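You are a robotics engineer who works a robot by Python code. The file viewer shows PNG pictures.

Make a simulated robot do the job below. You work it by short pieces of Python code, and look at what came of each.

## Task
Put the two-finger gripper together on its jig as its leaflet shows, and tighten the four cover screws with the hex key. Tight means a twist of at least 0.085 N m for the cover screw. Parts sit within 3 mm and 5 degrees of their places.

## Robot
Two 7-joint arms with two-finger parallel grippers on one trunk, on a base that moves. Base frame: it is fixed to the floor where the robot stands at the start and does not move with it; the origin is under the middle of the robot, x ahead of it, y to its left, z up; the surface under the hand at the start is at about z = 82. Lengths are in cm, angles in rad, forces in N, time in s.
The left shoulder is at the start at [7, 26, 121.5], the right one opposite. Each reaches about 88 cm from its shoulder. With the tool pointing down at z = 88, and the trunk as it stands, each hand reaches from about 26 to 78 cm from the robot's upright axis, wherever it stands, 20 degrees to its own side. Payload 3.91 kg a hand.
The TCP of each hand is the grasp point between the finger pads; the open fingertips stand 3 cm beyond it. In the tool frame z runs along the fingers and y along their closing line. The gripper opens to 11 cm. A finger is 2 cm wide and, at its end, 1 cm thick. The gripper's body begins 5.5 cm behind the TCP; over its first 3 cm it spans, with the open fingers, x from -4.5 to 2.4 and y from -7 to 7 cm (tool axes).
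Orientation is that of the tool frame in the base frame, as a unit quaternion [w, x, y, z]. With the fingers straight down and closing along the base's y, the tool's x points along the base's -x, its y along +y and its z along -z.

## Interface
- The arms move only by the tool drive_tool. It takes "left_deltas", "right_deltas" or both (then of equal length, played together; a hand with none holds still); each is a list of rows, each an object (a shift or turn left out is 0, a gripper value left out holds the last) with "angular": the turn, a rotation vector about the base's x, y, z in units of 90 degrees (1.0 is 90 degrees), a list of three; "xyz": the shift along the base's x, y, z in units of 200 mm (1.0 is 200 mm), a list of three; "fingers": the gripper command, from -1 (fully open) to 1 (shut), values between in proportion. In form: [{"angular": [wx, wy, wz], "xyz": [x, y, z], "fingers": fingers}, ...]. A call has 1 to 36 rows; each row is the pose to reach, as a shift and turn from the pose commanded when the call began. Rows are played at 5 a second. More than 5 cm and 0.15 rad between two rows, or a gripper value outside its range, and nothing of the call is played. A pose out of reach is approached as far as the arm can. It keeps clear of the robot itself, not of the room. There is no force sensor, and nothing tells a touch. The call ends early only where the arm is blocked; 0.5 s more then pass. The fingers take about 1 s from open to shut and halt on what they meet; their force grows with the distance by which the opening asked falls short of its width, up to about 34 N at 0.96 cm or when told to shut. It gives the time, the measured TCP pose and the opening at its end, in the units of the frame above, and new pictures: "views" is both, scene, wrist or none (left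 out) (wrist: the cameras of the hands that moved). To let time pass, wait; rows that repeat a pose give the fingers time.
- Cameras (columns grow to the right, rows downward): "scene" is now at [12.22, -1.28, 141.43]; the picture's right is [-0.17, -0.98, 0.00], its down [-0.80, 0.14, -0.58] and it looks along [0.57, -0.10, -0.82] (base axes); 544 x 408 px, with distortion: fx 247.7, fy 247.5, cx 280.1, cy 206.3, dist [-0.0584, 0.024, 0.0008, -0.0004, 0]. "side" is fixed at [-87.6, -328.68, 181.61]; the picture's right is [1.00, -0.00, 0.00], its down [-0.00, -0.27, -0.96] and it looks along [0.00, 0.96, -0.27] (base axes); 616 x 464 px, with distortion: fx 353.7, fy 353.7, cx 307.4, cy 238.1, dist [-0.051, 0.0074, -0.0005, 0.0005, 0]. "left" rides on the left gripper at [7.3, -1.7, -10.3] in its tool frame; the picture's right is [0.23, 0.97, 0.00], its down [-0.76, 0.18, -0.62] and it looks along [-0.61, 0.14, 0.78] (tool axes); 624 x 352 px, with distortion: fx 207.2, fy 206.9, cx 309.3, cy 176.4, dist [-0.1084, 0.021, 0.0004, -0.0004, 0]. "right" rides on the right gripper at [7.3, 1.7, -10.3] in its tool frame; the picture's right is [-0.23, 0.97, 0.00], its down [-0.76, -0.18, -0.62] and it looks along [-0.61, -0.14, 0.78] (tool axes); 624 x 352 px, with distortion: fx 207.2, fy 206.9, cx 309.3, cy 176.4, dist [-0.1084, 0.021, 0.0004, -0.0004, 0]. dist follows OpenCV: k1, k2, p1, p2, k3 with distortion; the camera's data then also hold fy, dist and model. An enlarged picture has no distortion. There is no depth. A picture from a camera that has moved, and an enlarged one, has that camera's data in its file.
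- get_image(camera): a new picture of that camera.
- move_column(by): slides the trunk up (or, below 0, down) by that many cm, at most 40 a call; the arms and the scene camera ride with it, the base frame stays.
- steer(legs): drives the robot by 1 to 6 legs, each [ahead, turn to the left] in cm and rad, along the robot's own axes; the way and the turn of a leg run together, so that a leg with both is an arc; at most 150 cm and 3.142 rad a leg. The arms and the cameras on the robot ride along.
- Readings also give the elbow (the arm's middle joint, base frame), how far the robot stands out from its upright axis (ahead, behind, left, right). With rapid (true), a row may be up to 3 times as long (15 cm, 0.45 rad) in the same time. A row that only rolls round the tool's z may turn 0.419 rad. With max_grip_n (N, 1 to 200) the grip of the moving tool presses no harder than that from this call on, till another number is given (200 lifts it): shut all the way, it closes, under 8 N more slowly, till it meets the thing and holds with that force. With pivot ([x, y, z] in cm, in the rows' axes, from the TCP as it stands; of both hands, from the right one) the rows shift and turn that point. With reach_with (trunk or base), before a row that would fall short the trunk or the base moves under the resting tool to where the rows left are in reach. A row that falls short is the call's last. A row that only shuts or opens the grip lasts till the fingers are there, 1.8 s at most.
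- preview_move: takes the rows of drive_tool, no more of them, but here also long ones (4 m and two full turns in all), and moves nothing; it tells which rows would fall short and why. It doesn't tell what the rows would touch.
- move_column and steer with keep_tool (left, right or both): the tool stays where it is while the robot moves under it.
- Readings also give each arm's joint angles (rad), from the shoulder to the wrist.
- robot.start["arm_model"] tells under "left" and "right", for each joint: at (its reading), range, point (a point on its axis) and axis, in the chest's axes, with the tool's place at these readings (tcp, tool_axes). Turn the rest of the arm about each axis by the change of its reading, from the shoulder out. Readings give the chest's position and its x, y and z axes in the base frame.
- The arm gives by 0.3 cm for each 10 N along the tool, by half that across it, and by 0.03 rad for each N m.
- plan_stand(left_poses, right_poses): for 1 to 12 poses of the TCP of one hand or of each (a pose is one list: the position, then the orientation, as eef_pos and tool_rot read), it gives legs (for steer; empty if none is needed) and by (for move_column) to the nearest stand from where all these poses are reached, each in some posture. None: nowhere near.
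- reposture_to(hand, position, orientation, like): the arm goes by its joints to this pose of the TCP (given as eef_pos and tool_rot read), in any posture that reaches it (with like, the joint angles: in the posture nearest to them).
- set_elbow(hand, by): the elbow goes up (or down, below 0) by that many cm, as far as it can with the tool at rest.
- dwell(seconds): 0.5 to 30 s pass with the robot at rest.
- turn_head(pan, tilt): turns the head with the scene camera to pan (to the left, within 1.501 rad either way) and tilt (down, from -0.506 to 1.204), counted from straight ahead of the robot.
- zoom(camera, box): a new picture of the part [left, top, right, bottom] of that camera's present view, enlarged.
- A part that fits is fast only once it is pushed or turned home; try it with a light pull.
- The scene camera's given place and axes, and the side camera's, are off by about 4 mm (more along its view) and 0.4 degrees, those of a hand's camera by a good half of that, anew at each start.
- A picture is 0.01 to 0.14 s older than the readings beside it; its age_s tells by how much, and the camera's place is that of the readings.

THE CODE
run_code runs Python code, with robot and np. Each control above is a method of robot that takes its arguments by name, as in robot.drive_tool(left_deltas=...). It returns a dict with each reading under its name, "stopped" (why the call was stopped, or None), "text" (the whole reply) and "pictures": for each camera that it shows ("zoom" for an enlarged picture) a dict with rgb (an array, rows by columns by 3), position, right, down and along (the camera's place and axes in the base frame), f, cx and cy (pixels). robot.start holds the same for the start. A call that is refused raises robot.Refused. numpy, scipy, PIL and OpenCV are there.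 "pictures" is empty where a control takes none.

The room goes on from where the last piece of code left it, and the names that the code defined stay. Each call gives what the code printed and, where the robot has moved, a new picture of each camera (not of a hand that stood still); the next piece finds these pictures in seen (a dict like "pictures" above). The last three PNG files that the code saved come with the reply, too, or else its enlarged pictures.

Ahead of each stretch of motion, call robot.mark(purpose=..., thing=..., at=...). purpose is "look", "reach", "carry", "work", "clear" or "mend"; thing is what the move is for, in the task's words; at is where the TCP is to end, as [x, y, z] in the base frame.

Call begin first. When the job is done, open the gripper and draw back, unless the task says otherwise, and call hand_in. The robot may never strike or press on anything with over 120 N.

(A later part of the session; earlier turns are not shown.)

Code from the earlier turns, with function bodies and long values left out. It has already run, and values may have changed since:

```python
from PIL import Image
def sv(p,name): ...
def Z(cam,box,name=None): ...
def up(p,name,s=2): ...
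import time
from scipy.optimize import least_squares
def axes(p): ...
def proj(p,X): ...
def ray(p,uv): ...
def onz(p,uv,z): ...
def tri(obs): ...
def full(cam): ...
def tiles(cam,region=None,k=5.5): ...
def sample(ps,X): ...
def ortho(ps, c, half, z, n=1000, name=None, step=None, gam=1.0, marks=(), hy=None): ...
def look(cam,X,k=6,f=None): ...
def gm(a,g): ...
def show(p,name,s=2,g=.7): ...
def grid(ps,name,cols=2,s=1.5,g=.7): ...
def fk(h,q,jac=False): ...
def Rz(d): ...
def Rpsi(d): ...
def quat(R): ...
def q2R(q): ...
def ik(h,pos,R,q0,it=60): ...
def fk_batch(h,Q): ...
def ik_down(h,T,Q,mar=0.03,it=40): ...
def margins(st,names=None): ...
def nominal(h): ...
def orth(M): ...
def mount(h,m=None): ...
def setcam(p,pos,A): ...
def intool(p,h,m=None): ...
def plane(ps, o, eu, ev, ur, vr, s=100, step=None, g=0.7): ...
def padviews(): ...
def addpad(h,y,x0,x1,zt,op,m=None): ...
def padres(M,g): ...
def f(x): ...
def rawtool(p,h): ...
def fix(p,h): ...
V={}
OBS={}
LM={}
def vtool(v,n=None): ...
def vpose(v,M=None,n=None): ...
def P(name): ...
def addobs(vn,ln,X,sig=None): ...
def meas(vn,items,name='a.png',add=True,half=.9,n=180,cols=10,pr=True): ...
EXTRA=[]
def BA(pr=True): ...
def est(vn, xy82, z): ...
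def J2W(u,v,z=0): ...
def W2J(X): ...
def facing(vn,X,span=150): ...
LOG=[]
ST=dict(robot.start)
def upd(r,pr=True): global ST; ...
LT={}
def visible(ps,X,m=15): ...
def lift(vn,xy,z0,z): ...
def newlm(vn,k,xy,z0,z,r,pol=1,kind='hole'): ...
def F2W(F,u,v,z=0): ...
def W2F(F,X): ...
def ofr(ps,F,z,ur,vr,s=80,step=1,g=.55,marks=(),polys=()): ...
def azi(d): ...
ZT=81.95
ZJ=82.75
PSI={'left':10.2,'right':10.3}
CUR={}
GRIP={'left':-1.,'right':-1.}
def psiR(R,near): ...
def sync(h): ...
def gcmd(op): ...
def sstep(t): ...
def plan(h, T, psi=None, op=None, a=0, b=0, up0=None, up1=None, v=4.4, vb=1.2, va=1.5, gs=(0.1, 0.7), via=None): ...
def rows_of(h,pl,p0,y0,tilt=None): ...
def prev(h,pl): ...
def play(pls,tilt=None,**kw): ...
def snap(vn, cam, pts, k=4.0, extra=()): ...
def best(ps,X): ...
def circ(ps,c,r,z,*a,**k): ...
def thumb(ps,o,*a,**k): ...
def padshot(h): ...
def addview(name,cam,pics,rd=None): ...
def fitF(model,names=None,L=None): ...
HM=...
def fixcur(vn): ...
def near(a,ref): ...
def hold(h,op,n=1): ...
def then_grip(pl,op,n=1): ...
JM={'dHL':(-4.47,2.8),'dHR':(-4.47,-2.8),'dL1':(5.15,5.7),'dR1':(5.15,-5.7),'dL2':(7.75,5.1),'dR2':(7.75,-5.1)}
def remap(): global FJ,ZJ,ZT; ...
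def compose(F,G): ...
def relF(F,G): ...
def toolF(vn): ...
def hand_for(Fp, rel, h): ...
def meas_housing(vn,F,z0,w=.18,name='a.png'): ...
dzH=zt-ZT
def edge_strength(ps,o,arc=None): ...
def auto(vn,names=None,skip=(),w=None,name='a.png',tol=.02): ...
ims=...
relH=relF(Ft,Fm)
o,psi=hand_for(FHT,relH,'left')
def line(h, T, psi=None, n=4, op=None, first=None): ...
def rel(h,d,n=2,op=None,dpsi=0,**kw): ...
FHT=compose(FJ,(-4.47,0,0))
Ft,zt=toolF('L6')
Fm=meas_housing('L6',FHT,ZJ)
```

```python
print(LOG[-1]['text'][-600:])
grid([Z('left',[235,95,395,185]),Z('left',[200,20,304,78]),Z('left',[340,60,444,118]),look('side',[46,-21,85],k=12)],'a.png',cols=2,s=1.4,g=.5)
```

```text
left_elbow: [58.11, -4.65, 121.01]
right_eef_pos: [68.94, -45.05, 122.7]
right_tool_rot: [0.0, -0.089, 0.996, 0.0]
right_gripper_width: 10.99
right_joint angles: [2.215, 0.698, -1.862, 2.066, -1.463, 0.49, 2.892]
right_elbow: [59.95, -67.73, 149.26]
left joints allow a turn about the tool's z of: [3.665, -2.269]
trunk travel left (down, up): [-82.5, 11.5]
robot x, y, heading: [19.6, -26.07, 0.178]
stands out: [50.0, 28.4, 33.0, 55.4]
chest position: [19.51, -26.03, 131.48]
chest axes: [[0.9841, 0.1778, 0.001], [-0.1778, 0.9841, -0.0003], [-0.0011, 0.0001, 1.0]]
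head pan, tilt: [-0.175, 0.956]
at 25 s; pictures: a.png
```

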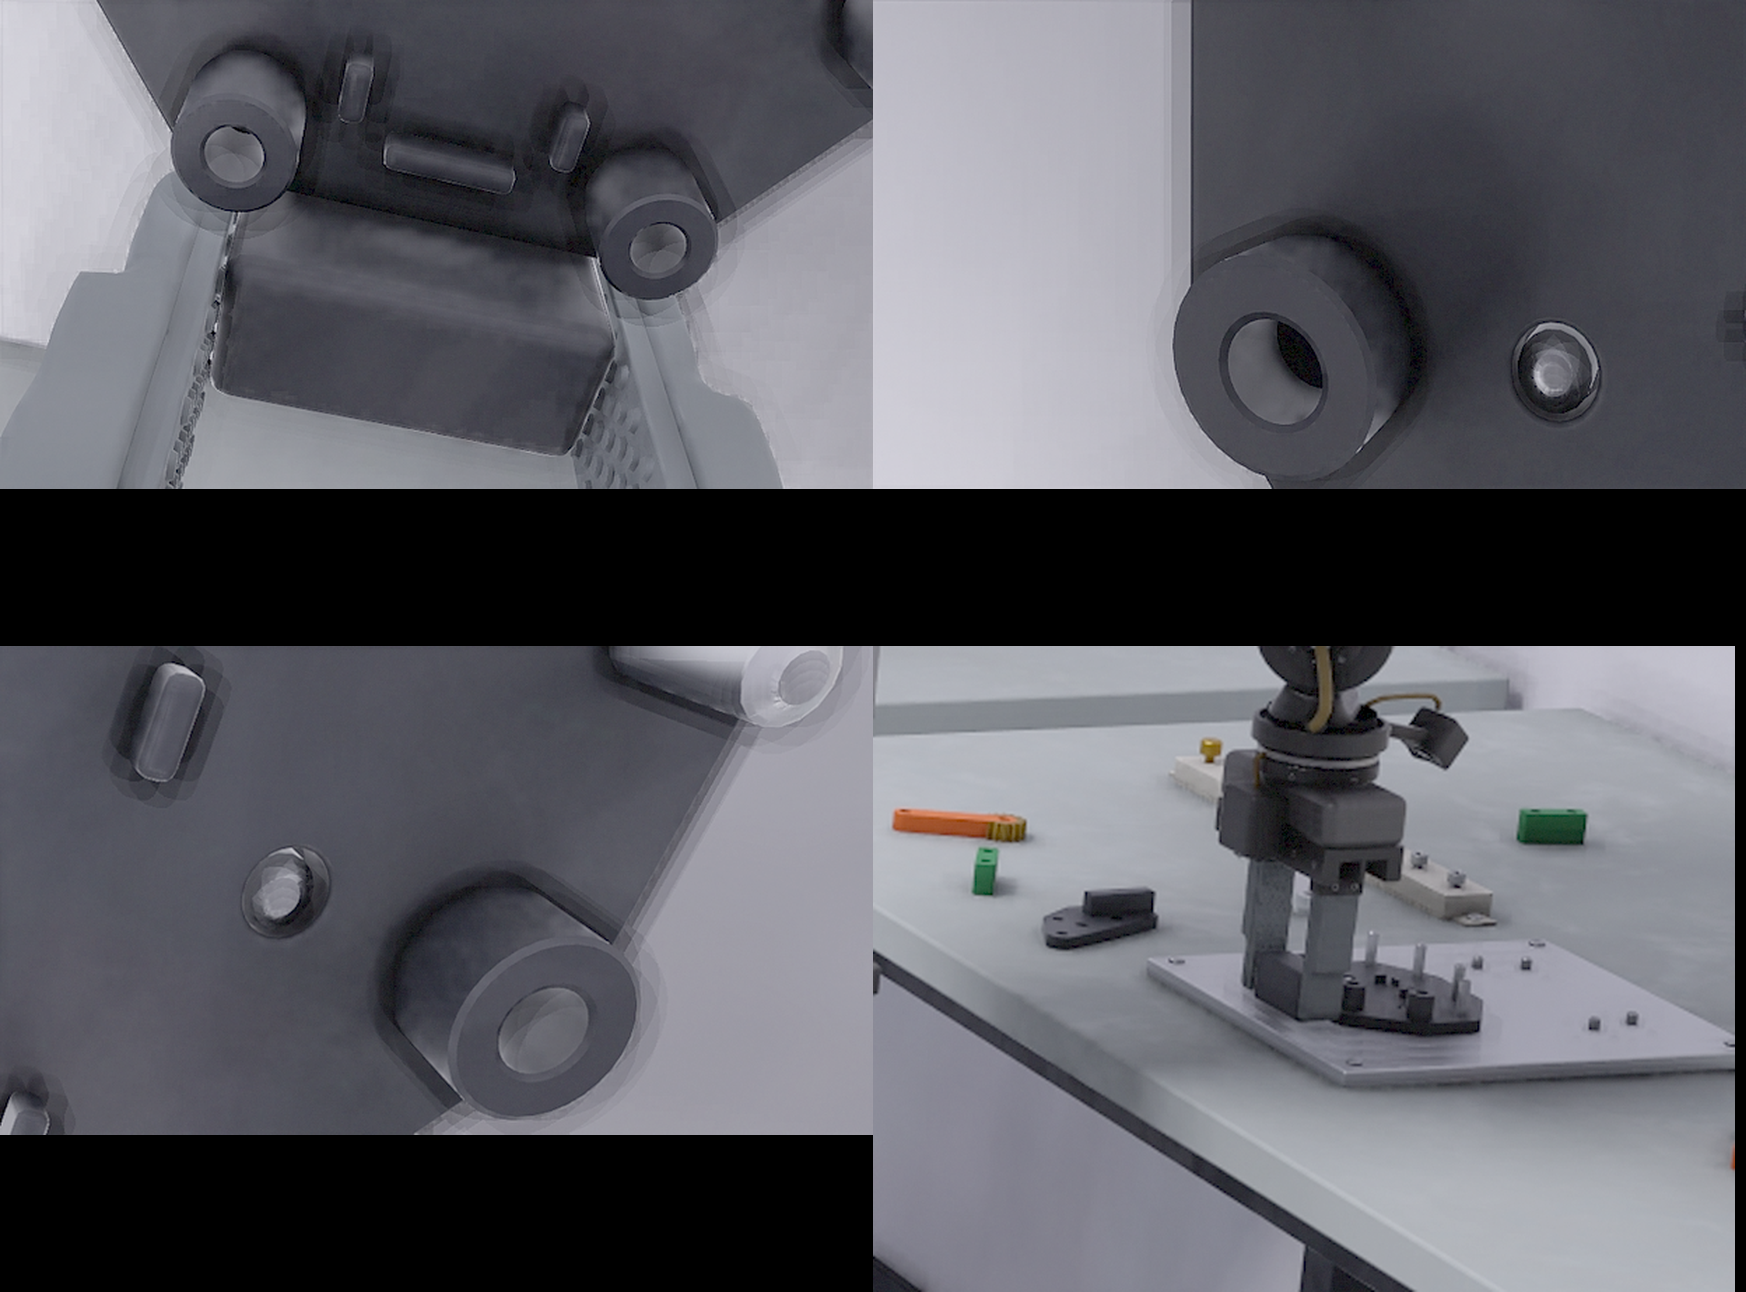

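```python
rel('left',[0,0,-.5],n=3)
def hcheck(vn):
    snap(vn,'left',[F2W(FHT,*HM[k][:2],ZJ+HM[k][2]) for k in HM]+[LM[k] for k in('fAd1','fAp1','fAp2')],k=4)
    auto(vn,['fAd1','fAp1','fAp2'],w=.2,name=None); BA(False); remap(); Ft,zt=toolF(vn)
    Fm=meas_housing(vn,compose(FJ,(-4.47,0,0)),ZJ); print('in hand',np.round(relF(Ft,Fm),3),'gap',zt-dzH-ZJ)
hcheck('L7')
```

```text
left t 26.4 rows 3 at [ 43.82 -21.99  86.35] err [ 0.01 -0.01  0.4 ] psi -171.51 (-0.23) tilt [0.11 0.01] w 4.73 q [1.319, -0.253, -2.135, 2.019, -1.22, -0.433, 0.663] cz 131.45
["left joints allow a turn about the tool's z of: [3.665, -2.443]"]
L7 {'fAd1': [0.1, -0.08], 'fAp1': [0.1, -0.08], 'fAp2': [0.1, -0.07]}
jig [ 53.287 -20.543   8.155] ZJ 82.987
{'hb1L': [0.01, 0.09], 'hb1R': [-0.01, -0.11], 'hb2L': [-0.04, 0.04], 'hb2R': [-0.06, -0.07], 'hdL': [0.04, 0.02], 'hdR': [0.06, 0.03]}
in hand [  -5.081    0.001 -179.979] gap 0.13933263892606362
at 26 s; pictures: scene, side, a.png
```

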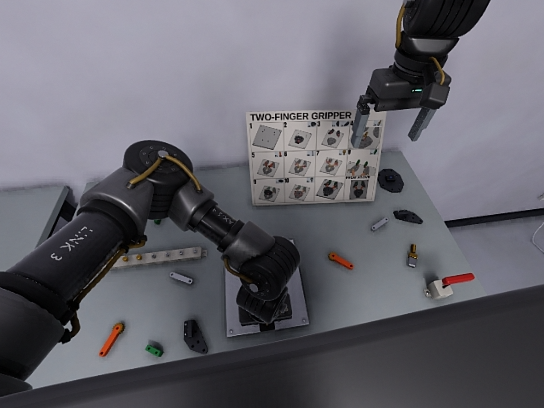

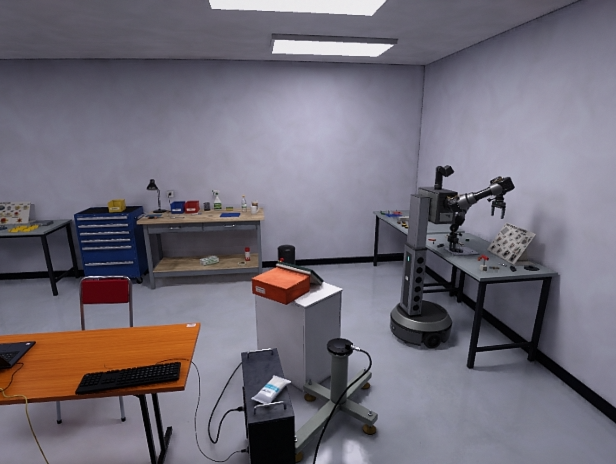

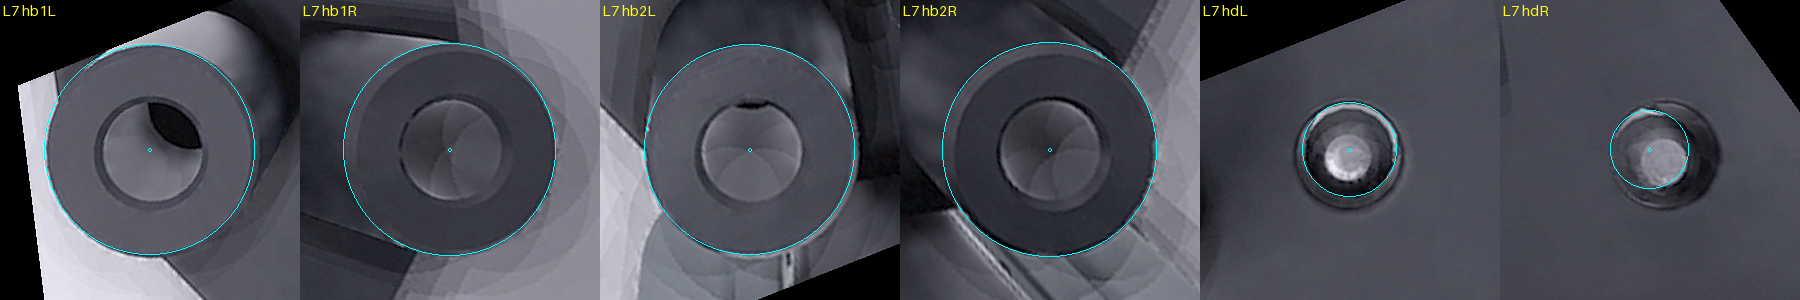

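```python
def remap():
    global FJ,ZJ,ZT
    FJ=fitF(JM); ZJ=float(np.mean([LM[k][2] for k in JM])); ZT=ZJ-1.02
for k in HM: HM[k]=(HM[k][0],HM[k][1],HM[k][2]+.22)
remap(); dzH+=.22
robot.mark(purpose='work',thing='check the housing with a light pull',at=(CUR['left']+[0,0,.4]).tolist())
rel('left',[0,0,1.26+.4],n=3)
```

```text
left t 27.5 rows 3 at [ 43.82 -22.04  86.82] err [ 0.   -0.05 -1.19] psi -171.40 (0.11) tilt [-0.23 -0.02] w 4.73 q [1.33, -0.251, -2.122, 2.032, -1.225, -0.419, 0.675] cz 131.48
["left joints allow a turn about the tool's z of: [3.665, -2.269]"]
at 27 s; pictures: scene, left, side
```

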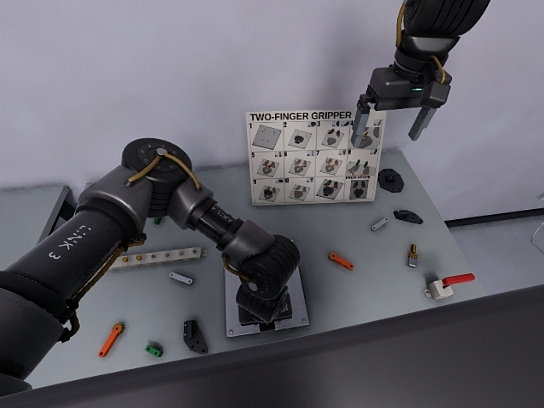

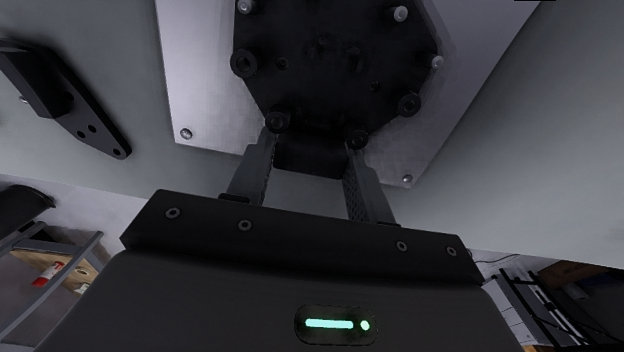

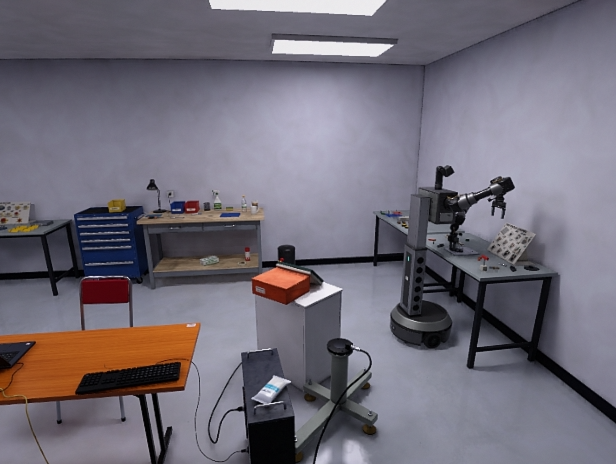

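```python
robot.mark(purpose='carry',thing='gripper housing',at=[43.82,-22.0,86.35])
z0=86.30; c=CUR['left'].copy(); ps=PSI['left']
play({'left':np.array([[c[0],c[1],86.5,ps,1],[c[0],c[1],z0,ps,1],[c[0],c[1],z0,ps,1],[c[0],c[1],z0,ps,gcmd(6.2)]])})
for cz in(131.5,135,138,141):
    print(cz,{k:round(v,1) for k,v in margins((19.6,-26.07,10.2,cz)).items() if v<6})
for d in(4,7,9):
  for cz in(131.5,135):
    print(d,cz,{k:round(v,1) for k,v in margins((19.6-d*.984,-26.07-d*.177,10.2,cz)).items() if v<6})
```

```text
left t 28.6 rows 4 at [ 43.95 -21.94  86.2 ] err [ 0.13  0.1  -0.1 ] psi -171.17 (0.23) tilt [-0.01  0.11] w 6.25 q [1.318, -0.251, -2.131, 2.019, -1.222, -0.433, 0.668] cz 131.49
["left joints allow a turn about the tool's z of: [3.665, -2.269]"]
131.5 {'L housing': 3.1, 'L fingA': -0.2, 'L orange': 3.6, 'L padN': -4.4, 'L padF': 5.7, 'L pHous': 4.9, 'L pGreyR': 5.8, 'L pScrew': 4.2, 'R cover': -0.2, 'R key': -0.8, 'R pKey': 5.0}
135 {'L housing': 1.8, 'L fingA': 3.6, 'L padN': -0.6, 'L padF': 4.3, 'L pHous': 5.6, 'L pScrew': 4.8, 'R cover': -1.5, 'R key': 1.6, 'R pKey': 5.0}
138 {'L housing': 0.7, 'L padN': 4.9, 'L padF': 3.2, 'L pScrew': 5.5, 'R cover': -2.6, 'R key': 3.4, 'R pKey': 5.0}
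141 {'L housing': -20.0, 'L fingA': -20.0, 'L orange': -20.0, 'L grey': -20.0, 'L padN': -20.0, 'L padF': -20.0, 'L pHous': -20.0, 'R fingB': -20.0, 'R motor': -20.0, 'R orange': -20.0, 'R grey': -20.0, 'R cover': -20.0, 'R key': 5.7, 'R pKey': 5.1}
4 131.5 {'L housing': -0.9, 'L fingA': 3.2, 'L padN': -0.4, 'L padF': 1.8, 'R cover': -3.2, 'R key': 0.3}
4 135 {'L housing': -2.2, 'L padN': 3.3, 'L padF': 0.4, 'L pFingA': 6.0, 'R cover': -4.7, 'R key': 3.1}
7 131.5 {'L housing': -3.7, 'L padN': 2.3, 'L padF': -0.7, 'L pFingA': 4.3, 'R cover': -6.0, 'R key': 2.2}
7 135 {'L housing': -5.1, 'L padF': -2.5, 'L pFingA': 3.4, 'L pGreyR': 5.8, 'R fingB': 5.6, 'R cover': -7.5, 'R key': 5.2, 'R pFingB': 5.1}
9 131.5 {'L housing': -5.6, 'L padN': 3.9, 'L padF': -2.3, 'L pFingA': 3.1, 'L pGreyR': 5.6, 'R fingB': 5.3, 'R cover': -7.9, 'R key': 3.6, 'R pFingB': 5.1}
9 135 {'L housing': -7.1, 'L padF': -4.4, 'L pFingA': 2.1, 'L pGreyR': 5.2, 'R fingB': 3.8, 'R cover': -9.3, 'R pFingB': 4.0}
at 29 s; pictures: scene, left, side
```

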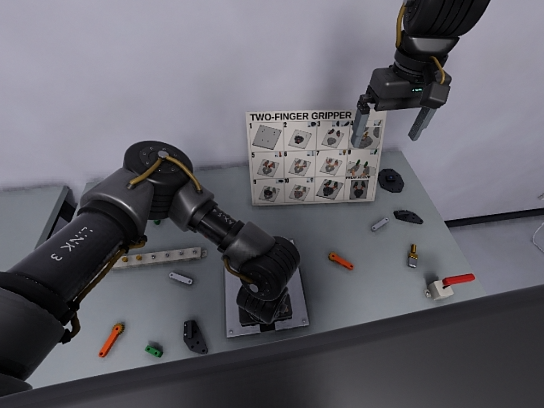

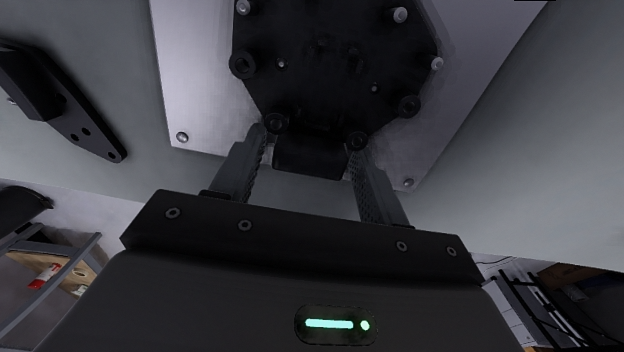

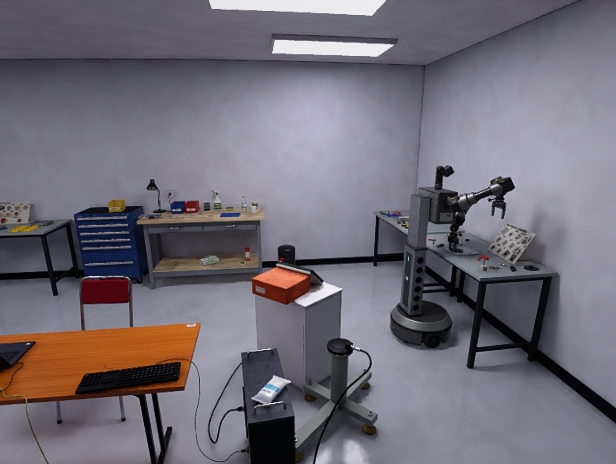

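```python
robot.mark(purpose='clear',thing='gripper housing',at=(CUR['left']+[0,0,6.5]).tolist())
upd(robot.move_column(by=6.5)); sync('left'); sync('right'); print(CUR,ST['chest position'])
FAM={'fAd1':(5.15,-5.7),'fAd2':(7.75,-5.1)}
F0=fitF(FAM); F0b=fitF({'fBd1':(5.15,5.7),'fBd2':(7.75,5.1)})
print([W2F(F0,LM[k]) for k in('fAd1','fAd2','fAp1','fAp2')],[W2F(F0b,LM[k]) for k in('fBd1','fBd2','fBp1','fBp2')],F0,F0b)
grid([ofr(P(v),F0,ZT+2.0,(5.5,11.5),(-6,-1.5),s=100,step=.5) for v in('S0','S1','R0','L4')],'a.png',cols=4,s=1)
```

```text
{'left': array([ 43.91, -21.91,  92.75]), 'right': array([ 69.01, -45.21, 129.17])} [19.66, -26.1, 137.93]
[array([ 5.151, -5.7  , 82.811]), array([ 7.749, -5.1  , 82.801]), array([ 4.408, -4.397, 82.807]), array([ 3.106, -7.045, 82.811])] [array([ 5.155,  5.699, 82.703]), array([ 7.745,  5.101, 82.692]), array([ 4.408,  4.396, 82.696]), array([ 3.107,  7.052, 82.693])] (32.35347874979366, -0.33949052544862024, 10.80818579990416) (81.07796504533488, -73.8285956131895, 96.82069365765736)
at 30 s; pictures: scene, right, left, side, a.png
```

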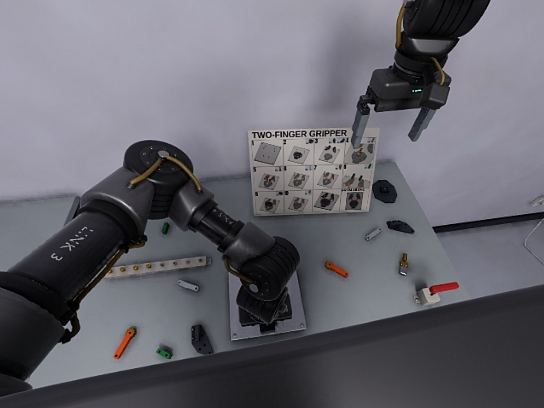

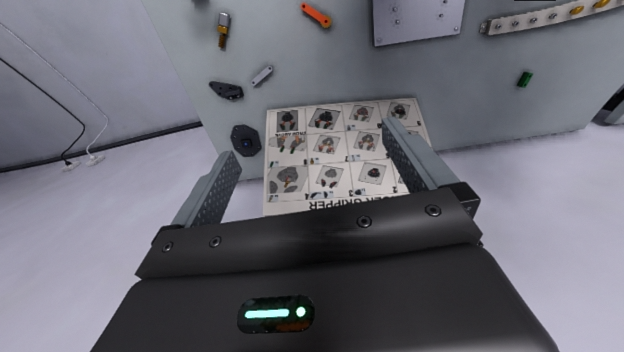

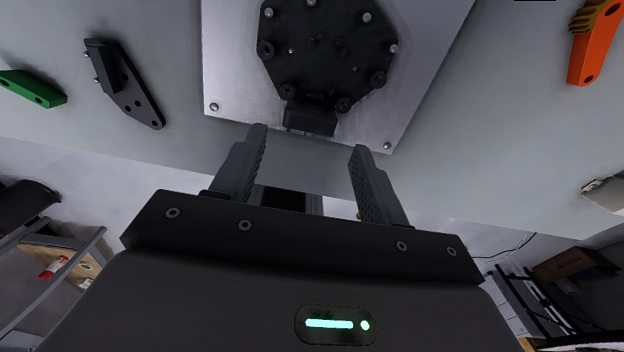

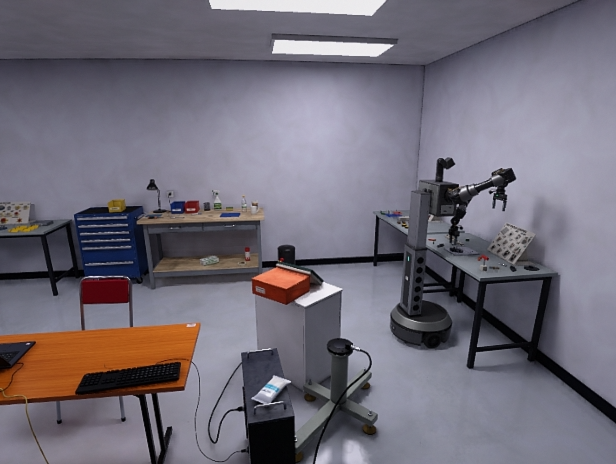

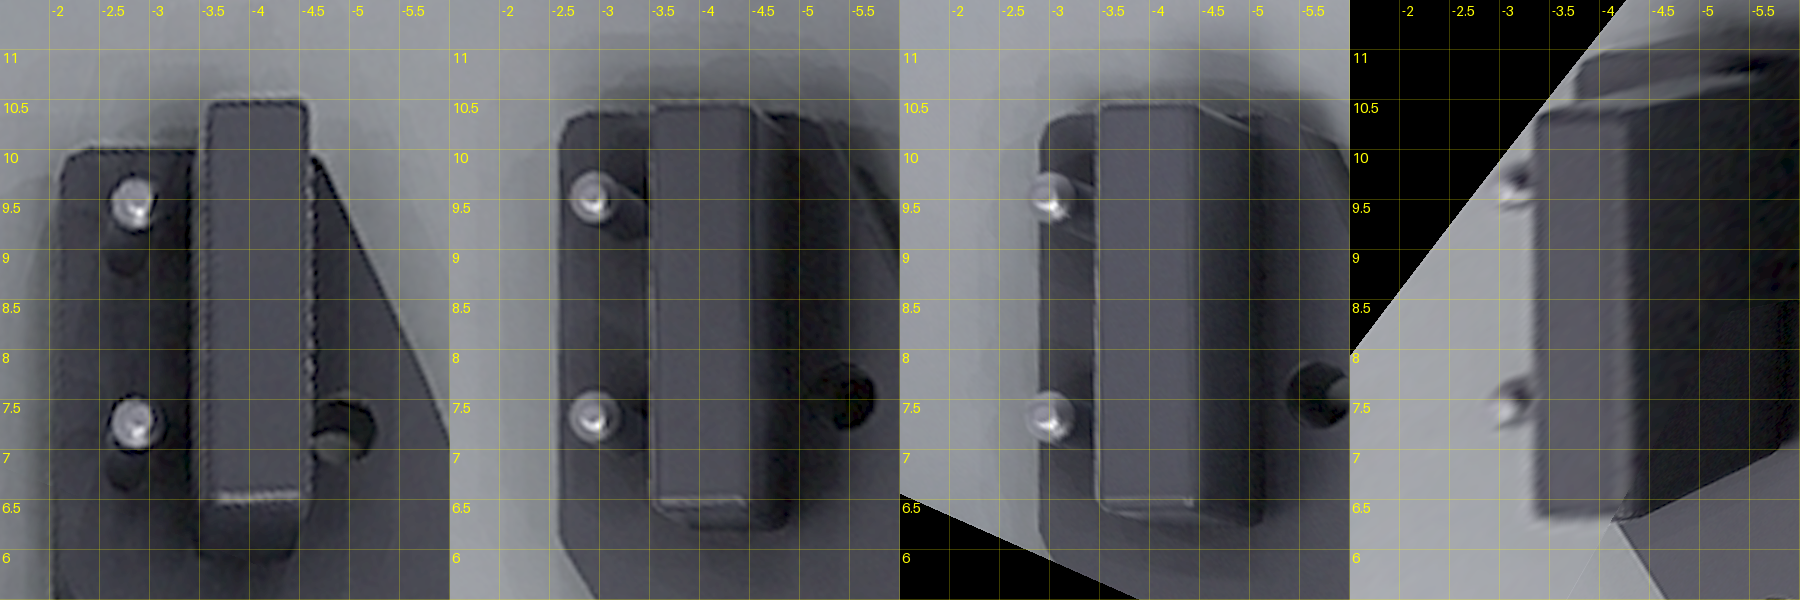

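```python
HEI={**{k:1.2 for k in('gA1','gA2','gB1','gB2','oA1','oA2','oB1','oB2')},**{k:2.0 for k in('pF1','pF2','pN1','pN2')},**{k:.8 for k in('fAd1','fAd2','fAp1','fAp2','fBd1','fBd2','fBp1','fBp2','hdL','hdR')},**{k:1.0 for k in JM},**{k:.6 for k in LM if k[:2] in('cp','cb')}}
def e_h(d):
    z=np.array([d[k][2]-h for k,h in HEI.items() if k in d]); return (z-z.mean())/.03
def e_s(d): return [(np.linalg.norm(d[a][:2]-d[b][:2])-L)/.015 for a,b,L in(('gA1','gA2',5.8),('gB1','gB2',5.8),('oB1','oB2',5.8),('oA1','oA2',5.8),('dHL','dHR',5.6),('dL1','dR1',11.4),('dL2','dR2',10.2))]
EXTRA[:]=[e_h,e_s]
for k in [k for k in OBS if k[0] in('L6','L7')]: OBS.pop(k)
t0=time.time(); BA(); print(time.time()-t0)
def remap():
    global FJ,ZJ,ZT
    FJ=fitF(JM); ZJ=float(np.mean([LM[k][2] for k in JM])); ZT=ZJ-1.0
remap(); print(FJ,ZJ,{k:round(LM[k][2]-ZT,2) for k in LM})
def reg(vn,names,w=.2,name=None,pr=True):
    ims=auto(vn,names,w=w,name=name); v=V[vn]; ks=[k for k in OBS if k[0]==vn]
    if not ks: return ims
    sn=np.array(v.get('sig',[.06]*3+[.0015]*3)); L=np.array([LM[k[1]] for k in ks]); uv=np.array([OBS[k][0] for k in ks])
    def f(n):
        pos,A=vpose(v,None,n); c=(L-pos)@A.T; sg=np.array([OBS[k][1] for k in ks])+.012/c[:,2]
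        return np.r_[((c[:,:2]/c[:,2:]-uv)/sg[:,None]).ravel(),n/sn]
    s=least_squares(f,v['n'],loss='soft_l1'); v['n']=s.x
    if pr: print('reg',s.x[:3].round(2),np.degrees(s.x[3:]).round(2),'maxres',np.abs(s.fun[:-6]).max().round(1))
    return ims
def mpart(vn,model,F,z0,w=.2,skip=(),pr=True):
    # model: name -> (u,v,height,radius,polarity)
    ps=P(vn); got={}; ims=[]
    for k,m in model.items():
        X=F2W(F,m[0],m[1],z0+m[2])
        if k in skip or not visible(ps,X): continue
        o=circ(ps,X,m[3],X[2],m[4],w=w); o=circ(ps,o,m[3],X[2],m[4],w=.07)
        ok=o[4]<.011 and abs(o[3]-m[3])<.04 and edge_strength(ps,o)>5
        ims.append(thumb(ps,o,max(.6,m[3]+.25),120,k+('' if ok else ' XXX')))
        if ok: got[k]=o
    if len(got)>=2: Fm=fitF(model,list(got),got); Fm=(Fm[0],Fm[1],near(Fm[2],F[2]))
    elif got:
        k=list(got)[0]; d=got[k][:2]-F2W(F,*model[k][:2])[:2]; Fm=(F[0]+d[0],F[1]+d[1],F[2]); print('ONE POINT ONLY')
    else: Fm=F; print('NOTHING FOUND')
    if pr: print('part',np.round(Fm,2),{k:(W2F(Fm,got[k])[:2]-model[k][:2]).round(2).tolist()+[round(float(got[k][3]),3)] for k in got})
    return Fm,ims,got
def mpts(model,F,z0): return [F2W(F,m[0],m[1],z0+m[2]) for m in model.values()]
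def sheet(ims,name='a.png'):
    if ims: grid(ims,name,cols=min(12,len(ims)),s=1)
def fingerM(s): return {'d1':(5.15,5.7*s,.8,.345,1),'d2':(7.75,5.1*s,.8,.345,1),'p1':(4.408,4.397*s,.8,.345,1),'p2':(3.106,7.05*s,.8,.345,1)}
J={}   # the job in hand
def reach(h,thing,model,F,G,zg,op,psi_near=None,hov=3,a=0,statics=(),go=True,**kw):
    # G: the hand's frame in the part's frame; zg: fingertip height over the part's underside
    Fh=compose(F,G); psi=near(Fh[2],PSI[h] if psi_near is None else psi_near)
    J[h]=dict(thing=thing,model=model,F=F,G=G,zg=zg,op=op,z0=kw.pop('z0',ZT),statics=statics); T=np.array([Fh[0],Fh[1],J[h]['z0']+zg+3.0])
    pl=plan(h,T+[0,0,hov],psi,op=op,a=a,b=kw.pop('b',1),**kw); J[h]['pl']=pl; J[h]['T']=T
    txt=prev(h,np.r_[pl,[[*T,psi,pl[-1,4]]]]); print(len(pl),'rows;',txt)
    if go and txt.startswith('every'):
        robot.mark(purpose='reach',thing=thing,at=T.tolist()); play({h:pl}); look_part(h)
VN=[10]
def newv(h,pts,k=4):
    VN[0]+=1; return snap(h[0].upper()+str(VN[0]),h,pts,k=k)
def look_part(h):
    j=J[h]; vn=newv(h,mpts(j['model'],j['F'],j['z0'])+[LM[k] for k in j['statics']]); j['vn']=vn
    i0=reg(vn,j['statics']) if j['statics'] else []
    F0=j['F']; j['F'],ims,got=mpart(vn,j['model'],F0,j['z0'],w=.25); fixcur(vn); sheet(ims+i0)
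    print(vn,'hand from grasp pose',np.round(relF(compose(j['F'],j['G']),toolF(vn)[0]),2))
def grasp(h,op=None,**kw):
    j=J[h]; Fh=compose(j['F'],j['G']); T=[Fh[0],Fh[1],j['z0']+j['zg']+3.0]; n=max(3,int(np.ceil((CUR[h][2]-T[2])/1.0)))
    pl=line(h,T,near(Fh[2],PSI[h]),n=n,first=1,op=op); play({h:then_grip(pl,0)},**kw); inhand(h)
def inhand(h):
    j=J[h]; vn=newv(h,mpts(j['model'],j['F'],j['z0'])+[LM[k] for k in j['statics']]); j['vn']=vn
    i0=reg(vn,j['statics']) if j['statics'] else []
    j['F'],ims,got=mpart(vn,j['model'],j['F'],j['z0'],w=.2); fixcur(vn); sheet(ims+i0)
    Ft,zt=toolF(vn); j['rel']=relF(Ft,j['F']); j['dz']=zt-j['z0']; print(vn,'hand in part',np.round(relF(j['F'],Ft),2),'dz',round(j['dz'],2))
FA=fitF(FAM)
reach('left','right-hand finger of the gripper',fingerM(-1),FA,(8.45,-4.05,90),1.05,5.8,psi_near=-260,hov=2.5,up1=3,statics=['pN1','pN2','oA1','oA2'])
```

```text
rms 0.35237643928540285 worst [(('S1', 'bNR'), array([ 0. , -1.6])), (('S1', 'bNL'), array([-1.2,  1.4])), (('R1', 'bFR'), array([1.3, 0.9])), (('S1', 'hb2L'), array([ 1.2, -0.1]))]
left [ 0.138 -0.125  0.086] [-0.121 -0.002 -0.05 ]
right [ 0.261  0.328 -0.177] [ 0.146 -0.019 -0.158]
scene [-0.104  0.332  0.085] [-0.229  0.25   0.074]
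pad [0.983 0.094 3.004]
0.7433736324310303
(53.2917544936493, -20.552323367449244, 8.157813456330876) 83.00082369556976 {'bFR': np.float64(1.1), 'bFL': np.float64(1.15), 'bNL': np.float64(1.15), 'bNR': np.float64(1.16), 'rackR': np.float64(0.44), 'keyB': np.float64(0.49), 'gA1': np.float64(1.19), 'gA2': np.float64(1.18), 'pF1': np.float64(2.0), 'pF2': np.float64(2.0), 'oB1': np.float64(1.19), 'oB2': np.float64(1.18), 'fAd1': np.float64(0.8), 'dHL': np.float64(1.0), 'dHR': np.float64(1.0), 'dL1': np.float64(1.01), 'dL2': np.float64(1.0), 'dR1': np.float64(1.0), 'dR2': np.float64(1.0), 'fAd2': np.float64(0.8), 'fAp1': np.float64(0.8), 'fAp2': np.float64(0.8), 'hdL': np.float64(0.79), 'hdR': np.float64(0.79), 'hb1L': np.float64(2.21), 'hb2L': np.float64(2.22), 'hb2R': np.float64(2.22), 'hb1R': np.float64(2.24), 'hp2L': np.float64(2.76), 'hp1L': np.float64(2.76), 'hp1R': np.float64(2.76), 'hp2R': np.float64(2.76), 'oA1': np.float64(1.2), 'oA2': np.float64(1.2), 'pN1': np.float64(2.0), 'pN2': np.float64(2.0), 'gB1': np.float64(1.19), 'gB2': np.float64(1.2), 'fBd2': np.float64(0.79), 'fBd1': np.float64(0.8), 'fBp1': np.float64(0.79), 'fBp2': np.float64(0.79), 'cp1L': np.float64(0.59), 'cp2L': np.float64(0.6), 'cb1L': np.float64(0.59), 'cb2L': np.float64(0.6), 'cb2R': np.float64(0.6), 'cb1R': np.float64(0.6), 'cp2R': np.float64(0.6), 'cp1R': np.float64(0.6), 'cled': np.float64(2.1), 'bp0': np.float64(3.35), 'bp1': np.float64(3.35), 'bp2': np.float64(3.33), 'bp3': np.float64(3.32)}
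14 rows; every row is in reach
left t 33.2 rows 14 at [41.35 -2.71 88.41] err [-0.07   0.032 -0.141] psi -259.13 (0.10) tilt [-0.07 -0.09] w 5.86 q [1.19, 0.361, -2.22, 2.218, -1.115, -0.745, -1.333] cz 137.97
["left joints allow a turn about the tool's z of: [1.571, -4.363]"]
L11 {'pN2': [-0.02, 0.08]}
reg [-0.   -0.04 -0.03] [-0.01 -0.    0.01] maxres 0.3
NOTHING FOUND
part [32.36 -0.34 10.78] {}
cur left [41.382 -2.745 88.429] -259.16 tilt [-0.155  0.045]
L11 hand from grasp pose [0.   0.04 0.06]
at 33 s; pictures: scene, left, side, a.png
```

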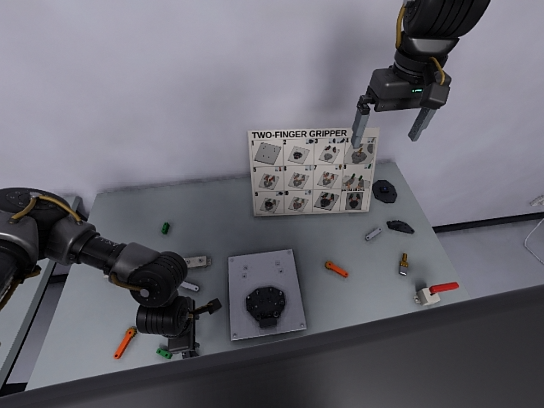

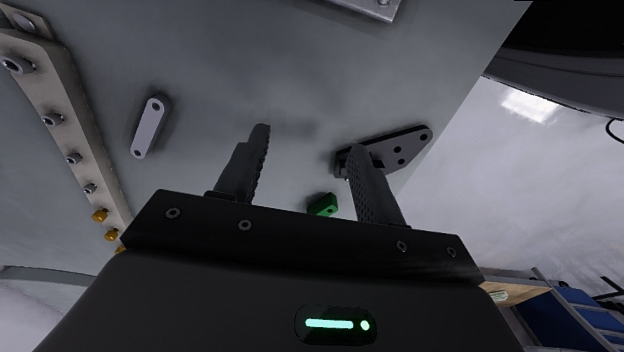

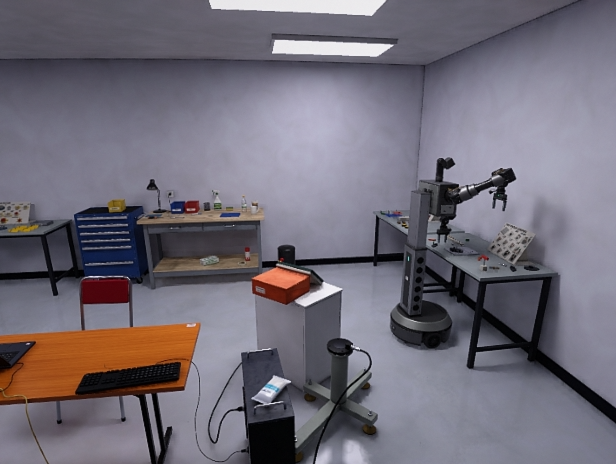

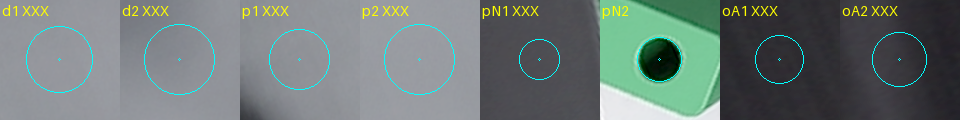

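```python
print(J['left']['pl'].round(2)); print(LOG[-1]['t'],LOG[-2]['t'])
vn=newv('left',[[x,y,82.8] for x in(32,36,40) for y in(-4,0,3)],k=3)
grid([ortho(P(vn),(37,-1),8,82.8,n=800,step=1,gam=.55),Image.fromarray(gm(Z('scene',[140,290,250,372])['rgb'],.6)).resize((1060,800))],'a.png',s=1)
```

```text
[[  43.84  -21.37   92.74 -173.54   -0.13]
 [  43.68  -20.12   92.71 -179.09   -0.13]
 [  43.44  -18.33   92.65 -187.01   -0.12]
 [  43.21  -16.54   92.57 -194.93   -0.11]
 [  42.98  -14.75   92.46 -202.85   -0.1 ]
 [  42.75  -12.96   92.33 -210.77   -0.08]
 [  42.52  -11.18   92.17 -218.7    -0.07]
 [  42.28   -9.4    91.96 -226.62   -0.06]
 [  42.05   -7.63   91.7  -234.54   -0.05]
 [  41.83   -5.87   91.35 -242.46   -0.05]
 [  41.6    -4.15   90.83 -250.38   -0.05]
 [  41.42   -2.77   89.76 -258.3    -0.05]
 [  41.42   -2.74   88.89 -259.22   -0.05]
 [  41.42   -2.74   88.55 -259.22   -0.05]]
33.2 29.9
at 33 s; pictures: none, as the robot has not moved
```

View /workdir/runs/start0/a.png

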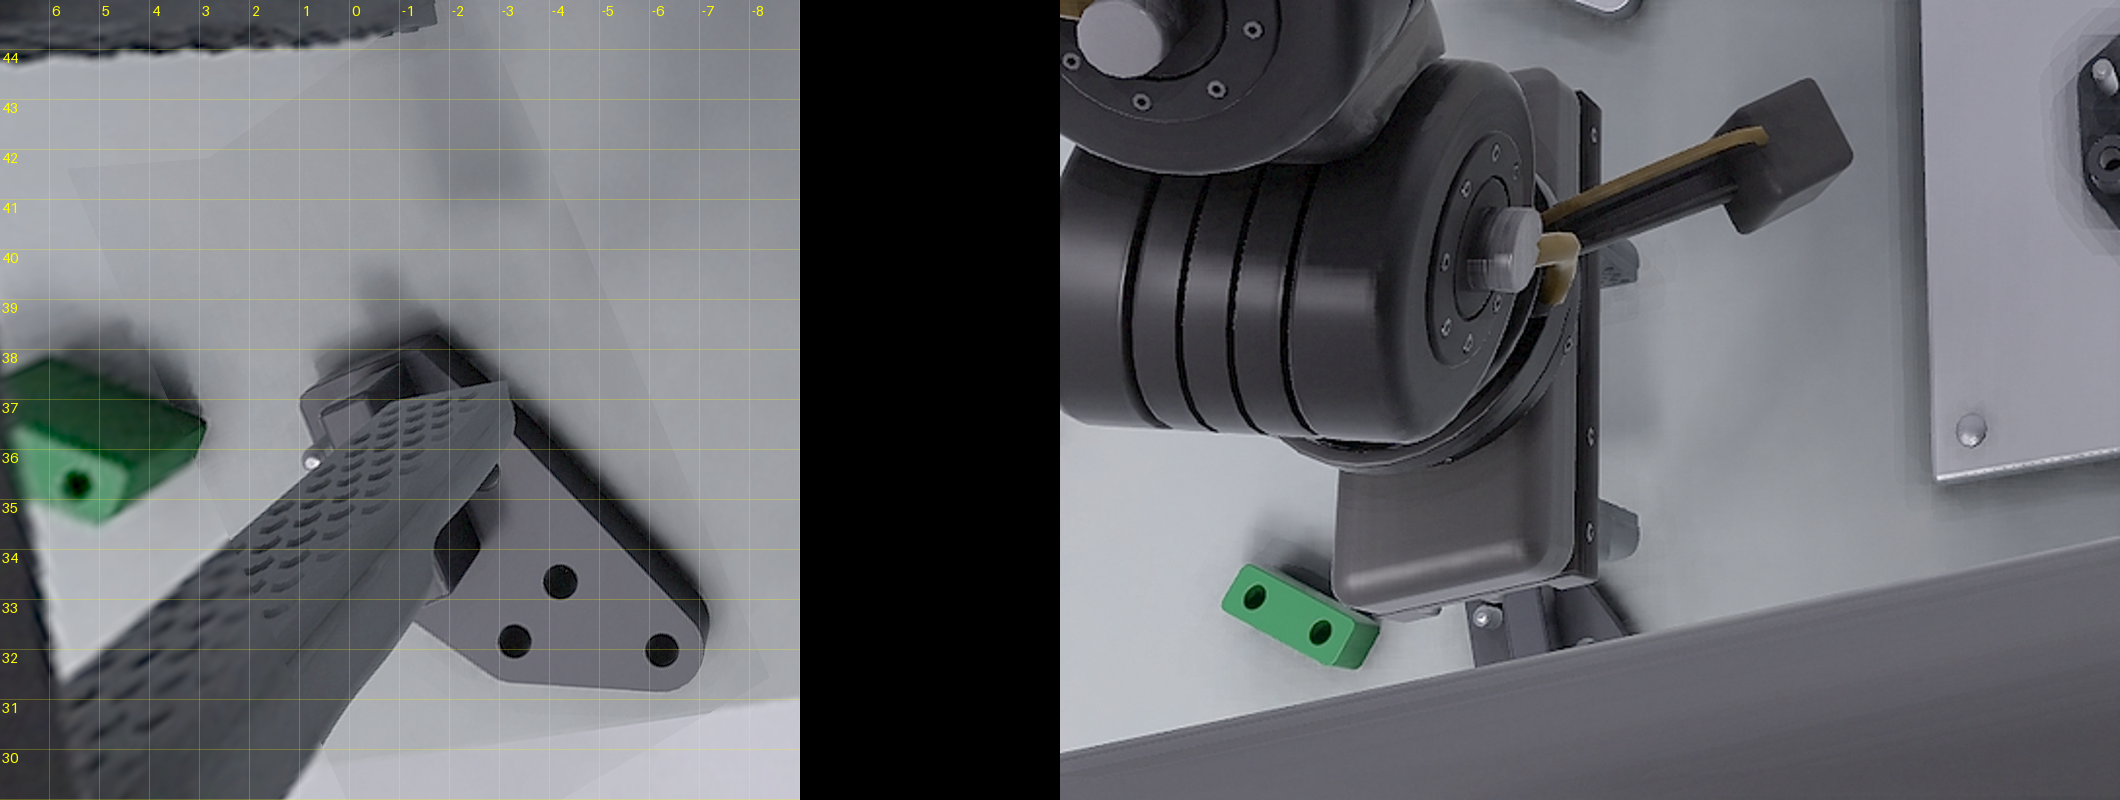

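```python
for k in('fAd1','fAd2','fAp1','fAp2'): LT.pop(k)
mA=fingerM(-1)
Fg=fitF(mA,['d1','p1','p2'],{'d1':np.array([33.35,-4.22]),'p1':np.array([32.15,-3.3]),'p2':np.array([31.97,-6.25])})
FA,ims,got=mpart(vn,mA,Fg,ZT,skip=('d2',)); print(compose(FA,(8.45,-4.05,90)))
Fh=compose(FA,(8.45,-4.05,90)); T=np.array([Fh[0],Fh[1],ZT+4.05]); psi=near(Fh[2],-260)
pl=plan('left',T+[0,0,2.4],psi,v=2.5); print(prev('left',np.r_[pl,[[*T,psi,0]],[[*(T+[0,0,4]),psi,0]]]))
```

```text
part [26.41 -0.93 22.66] {'d1': [0.0, -0.0, 0.352], 'p1': [-0.0, -0.0, 0.341], 'p2': [0.0, 0.0, 0.343]}
(np.float64(35.7669618202543), np.float64(-1.4154927538968618), 112.6595261637813)
every row is in reach
at 33 s; pictures: scene, side
```

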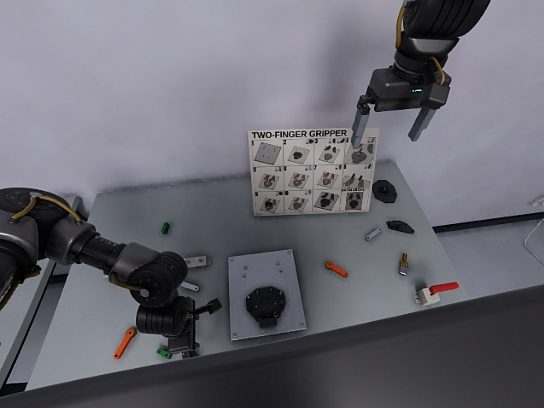

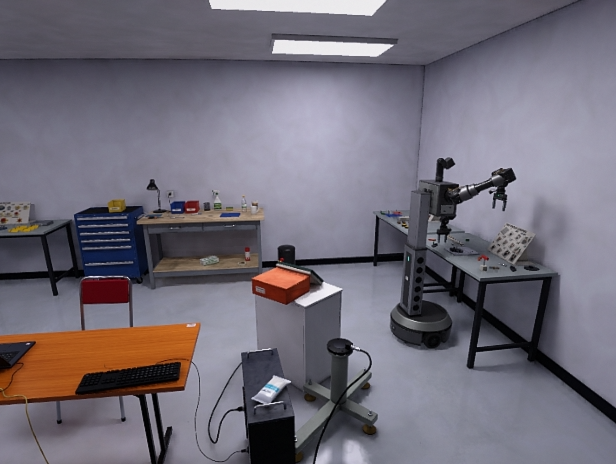

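```python
j=J['left']; j['F']=FA; j['statics']=['pN1','pN2','gA1','gA2']
pl=plan('left',T+[0,0,2.4],psi,v=2.5,up0=1.2,up1=1.2)
robot.mark(purpose='mend',thing='right-hand finger of the gripper, found shifted',at=T.tolist()); play({'left':pl}); look_part('left')
```

```text
left t 34.4 rows 5 at [35.96 -1.59 88.61] err [ 0.193 -0.175  0.159] psi -247.41 (-0.07) tilt [ 0.22 -0.29] w 5.86 q [1.117, 0.36, -2.299, 2.332, -1.178, -0.913, -0.979] cz 137.97
["left joints allow a turn about the tool's z of: [1.92, -4.014]"]
L13 {'pN2': [0.11, -0.02], 'gA1': [0.04, -0.05], 'gA2': [0.05, -0.03]}
reg [-0.09 -0.01  0.04] [ 0.01 -0.03  0.03] maxres 0.6
part [26.43 -1.02 22.64] {'d1': [0.0, 0.0, 0.355], 'p1': [-0.0, -0.0, 0.345], 'p2': [-0.0, -0.0, 0.346]}
cur left [35.868 -1.555 88.649] -247.45 tilt [ 0.116 -0.143]
L13 hand from grasp pose [-0.08 -0.06 -0.09]
at 34 s; pictures: scene, left, side, a.png
```

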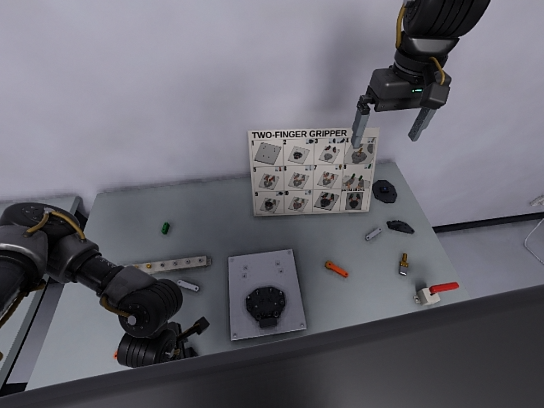

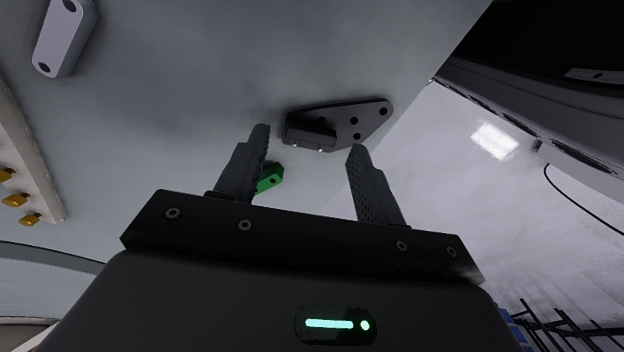

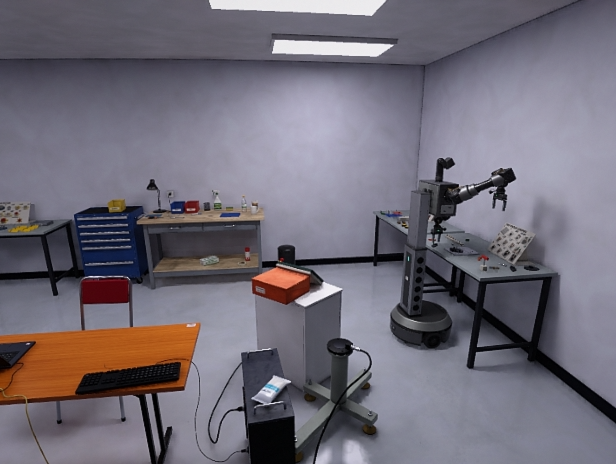

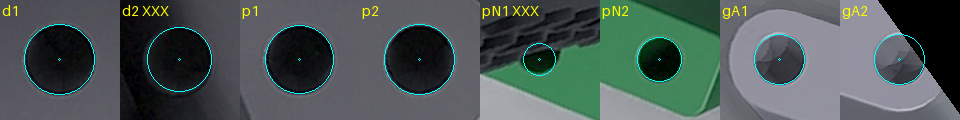

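```python
j['statics']=['pN2']
robot.mark(purpose='reach',thing='right-hand finger of the gripper',at=T.tolist()); grasp('left',op=5.4)
```

```text
left t 36.6 rows 5 at [35.72 -1.37 85.96] err [-0.063  0.131 -0.091] psi -247.41 (-0.05) tilt [-0.1   0.06] w 4.0 q [1.018, 0.44, -2.213, 2.238, -1.15, -0.927, -1.164] cz 138.02
["left joints allow a turn about the tool's z of: [1.745, -4.189]"]
L14 {}
part [26.49 -0.96 22.25] {'d1': [0.0, 0.01, 0.356], 'd2': [0.0, -0.01, 0.333], 'p1': [-0.01, 0.0, 0.345], 'p2': [0.0, -0.01, 0.347]}
cur left [35.73  -1.355 86.02 ] -247.47 tilt [-0.115  0.2  ]
L14 hand in part [ 8.4  -3.87 90.27] dz 4.02
at 37 s; pictures: scene, left, side, a.png
```

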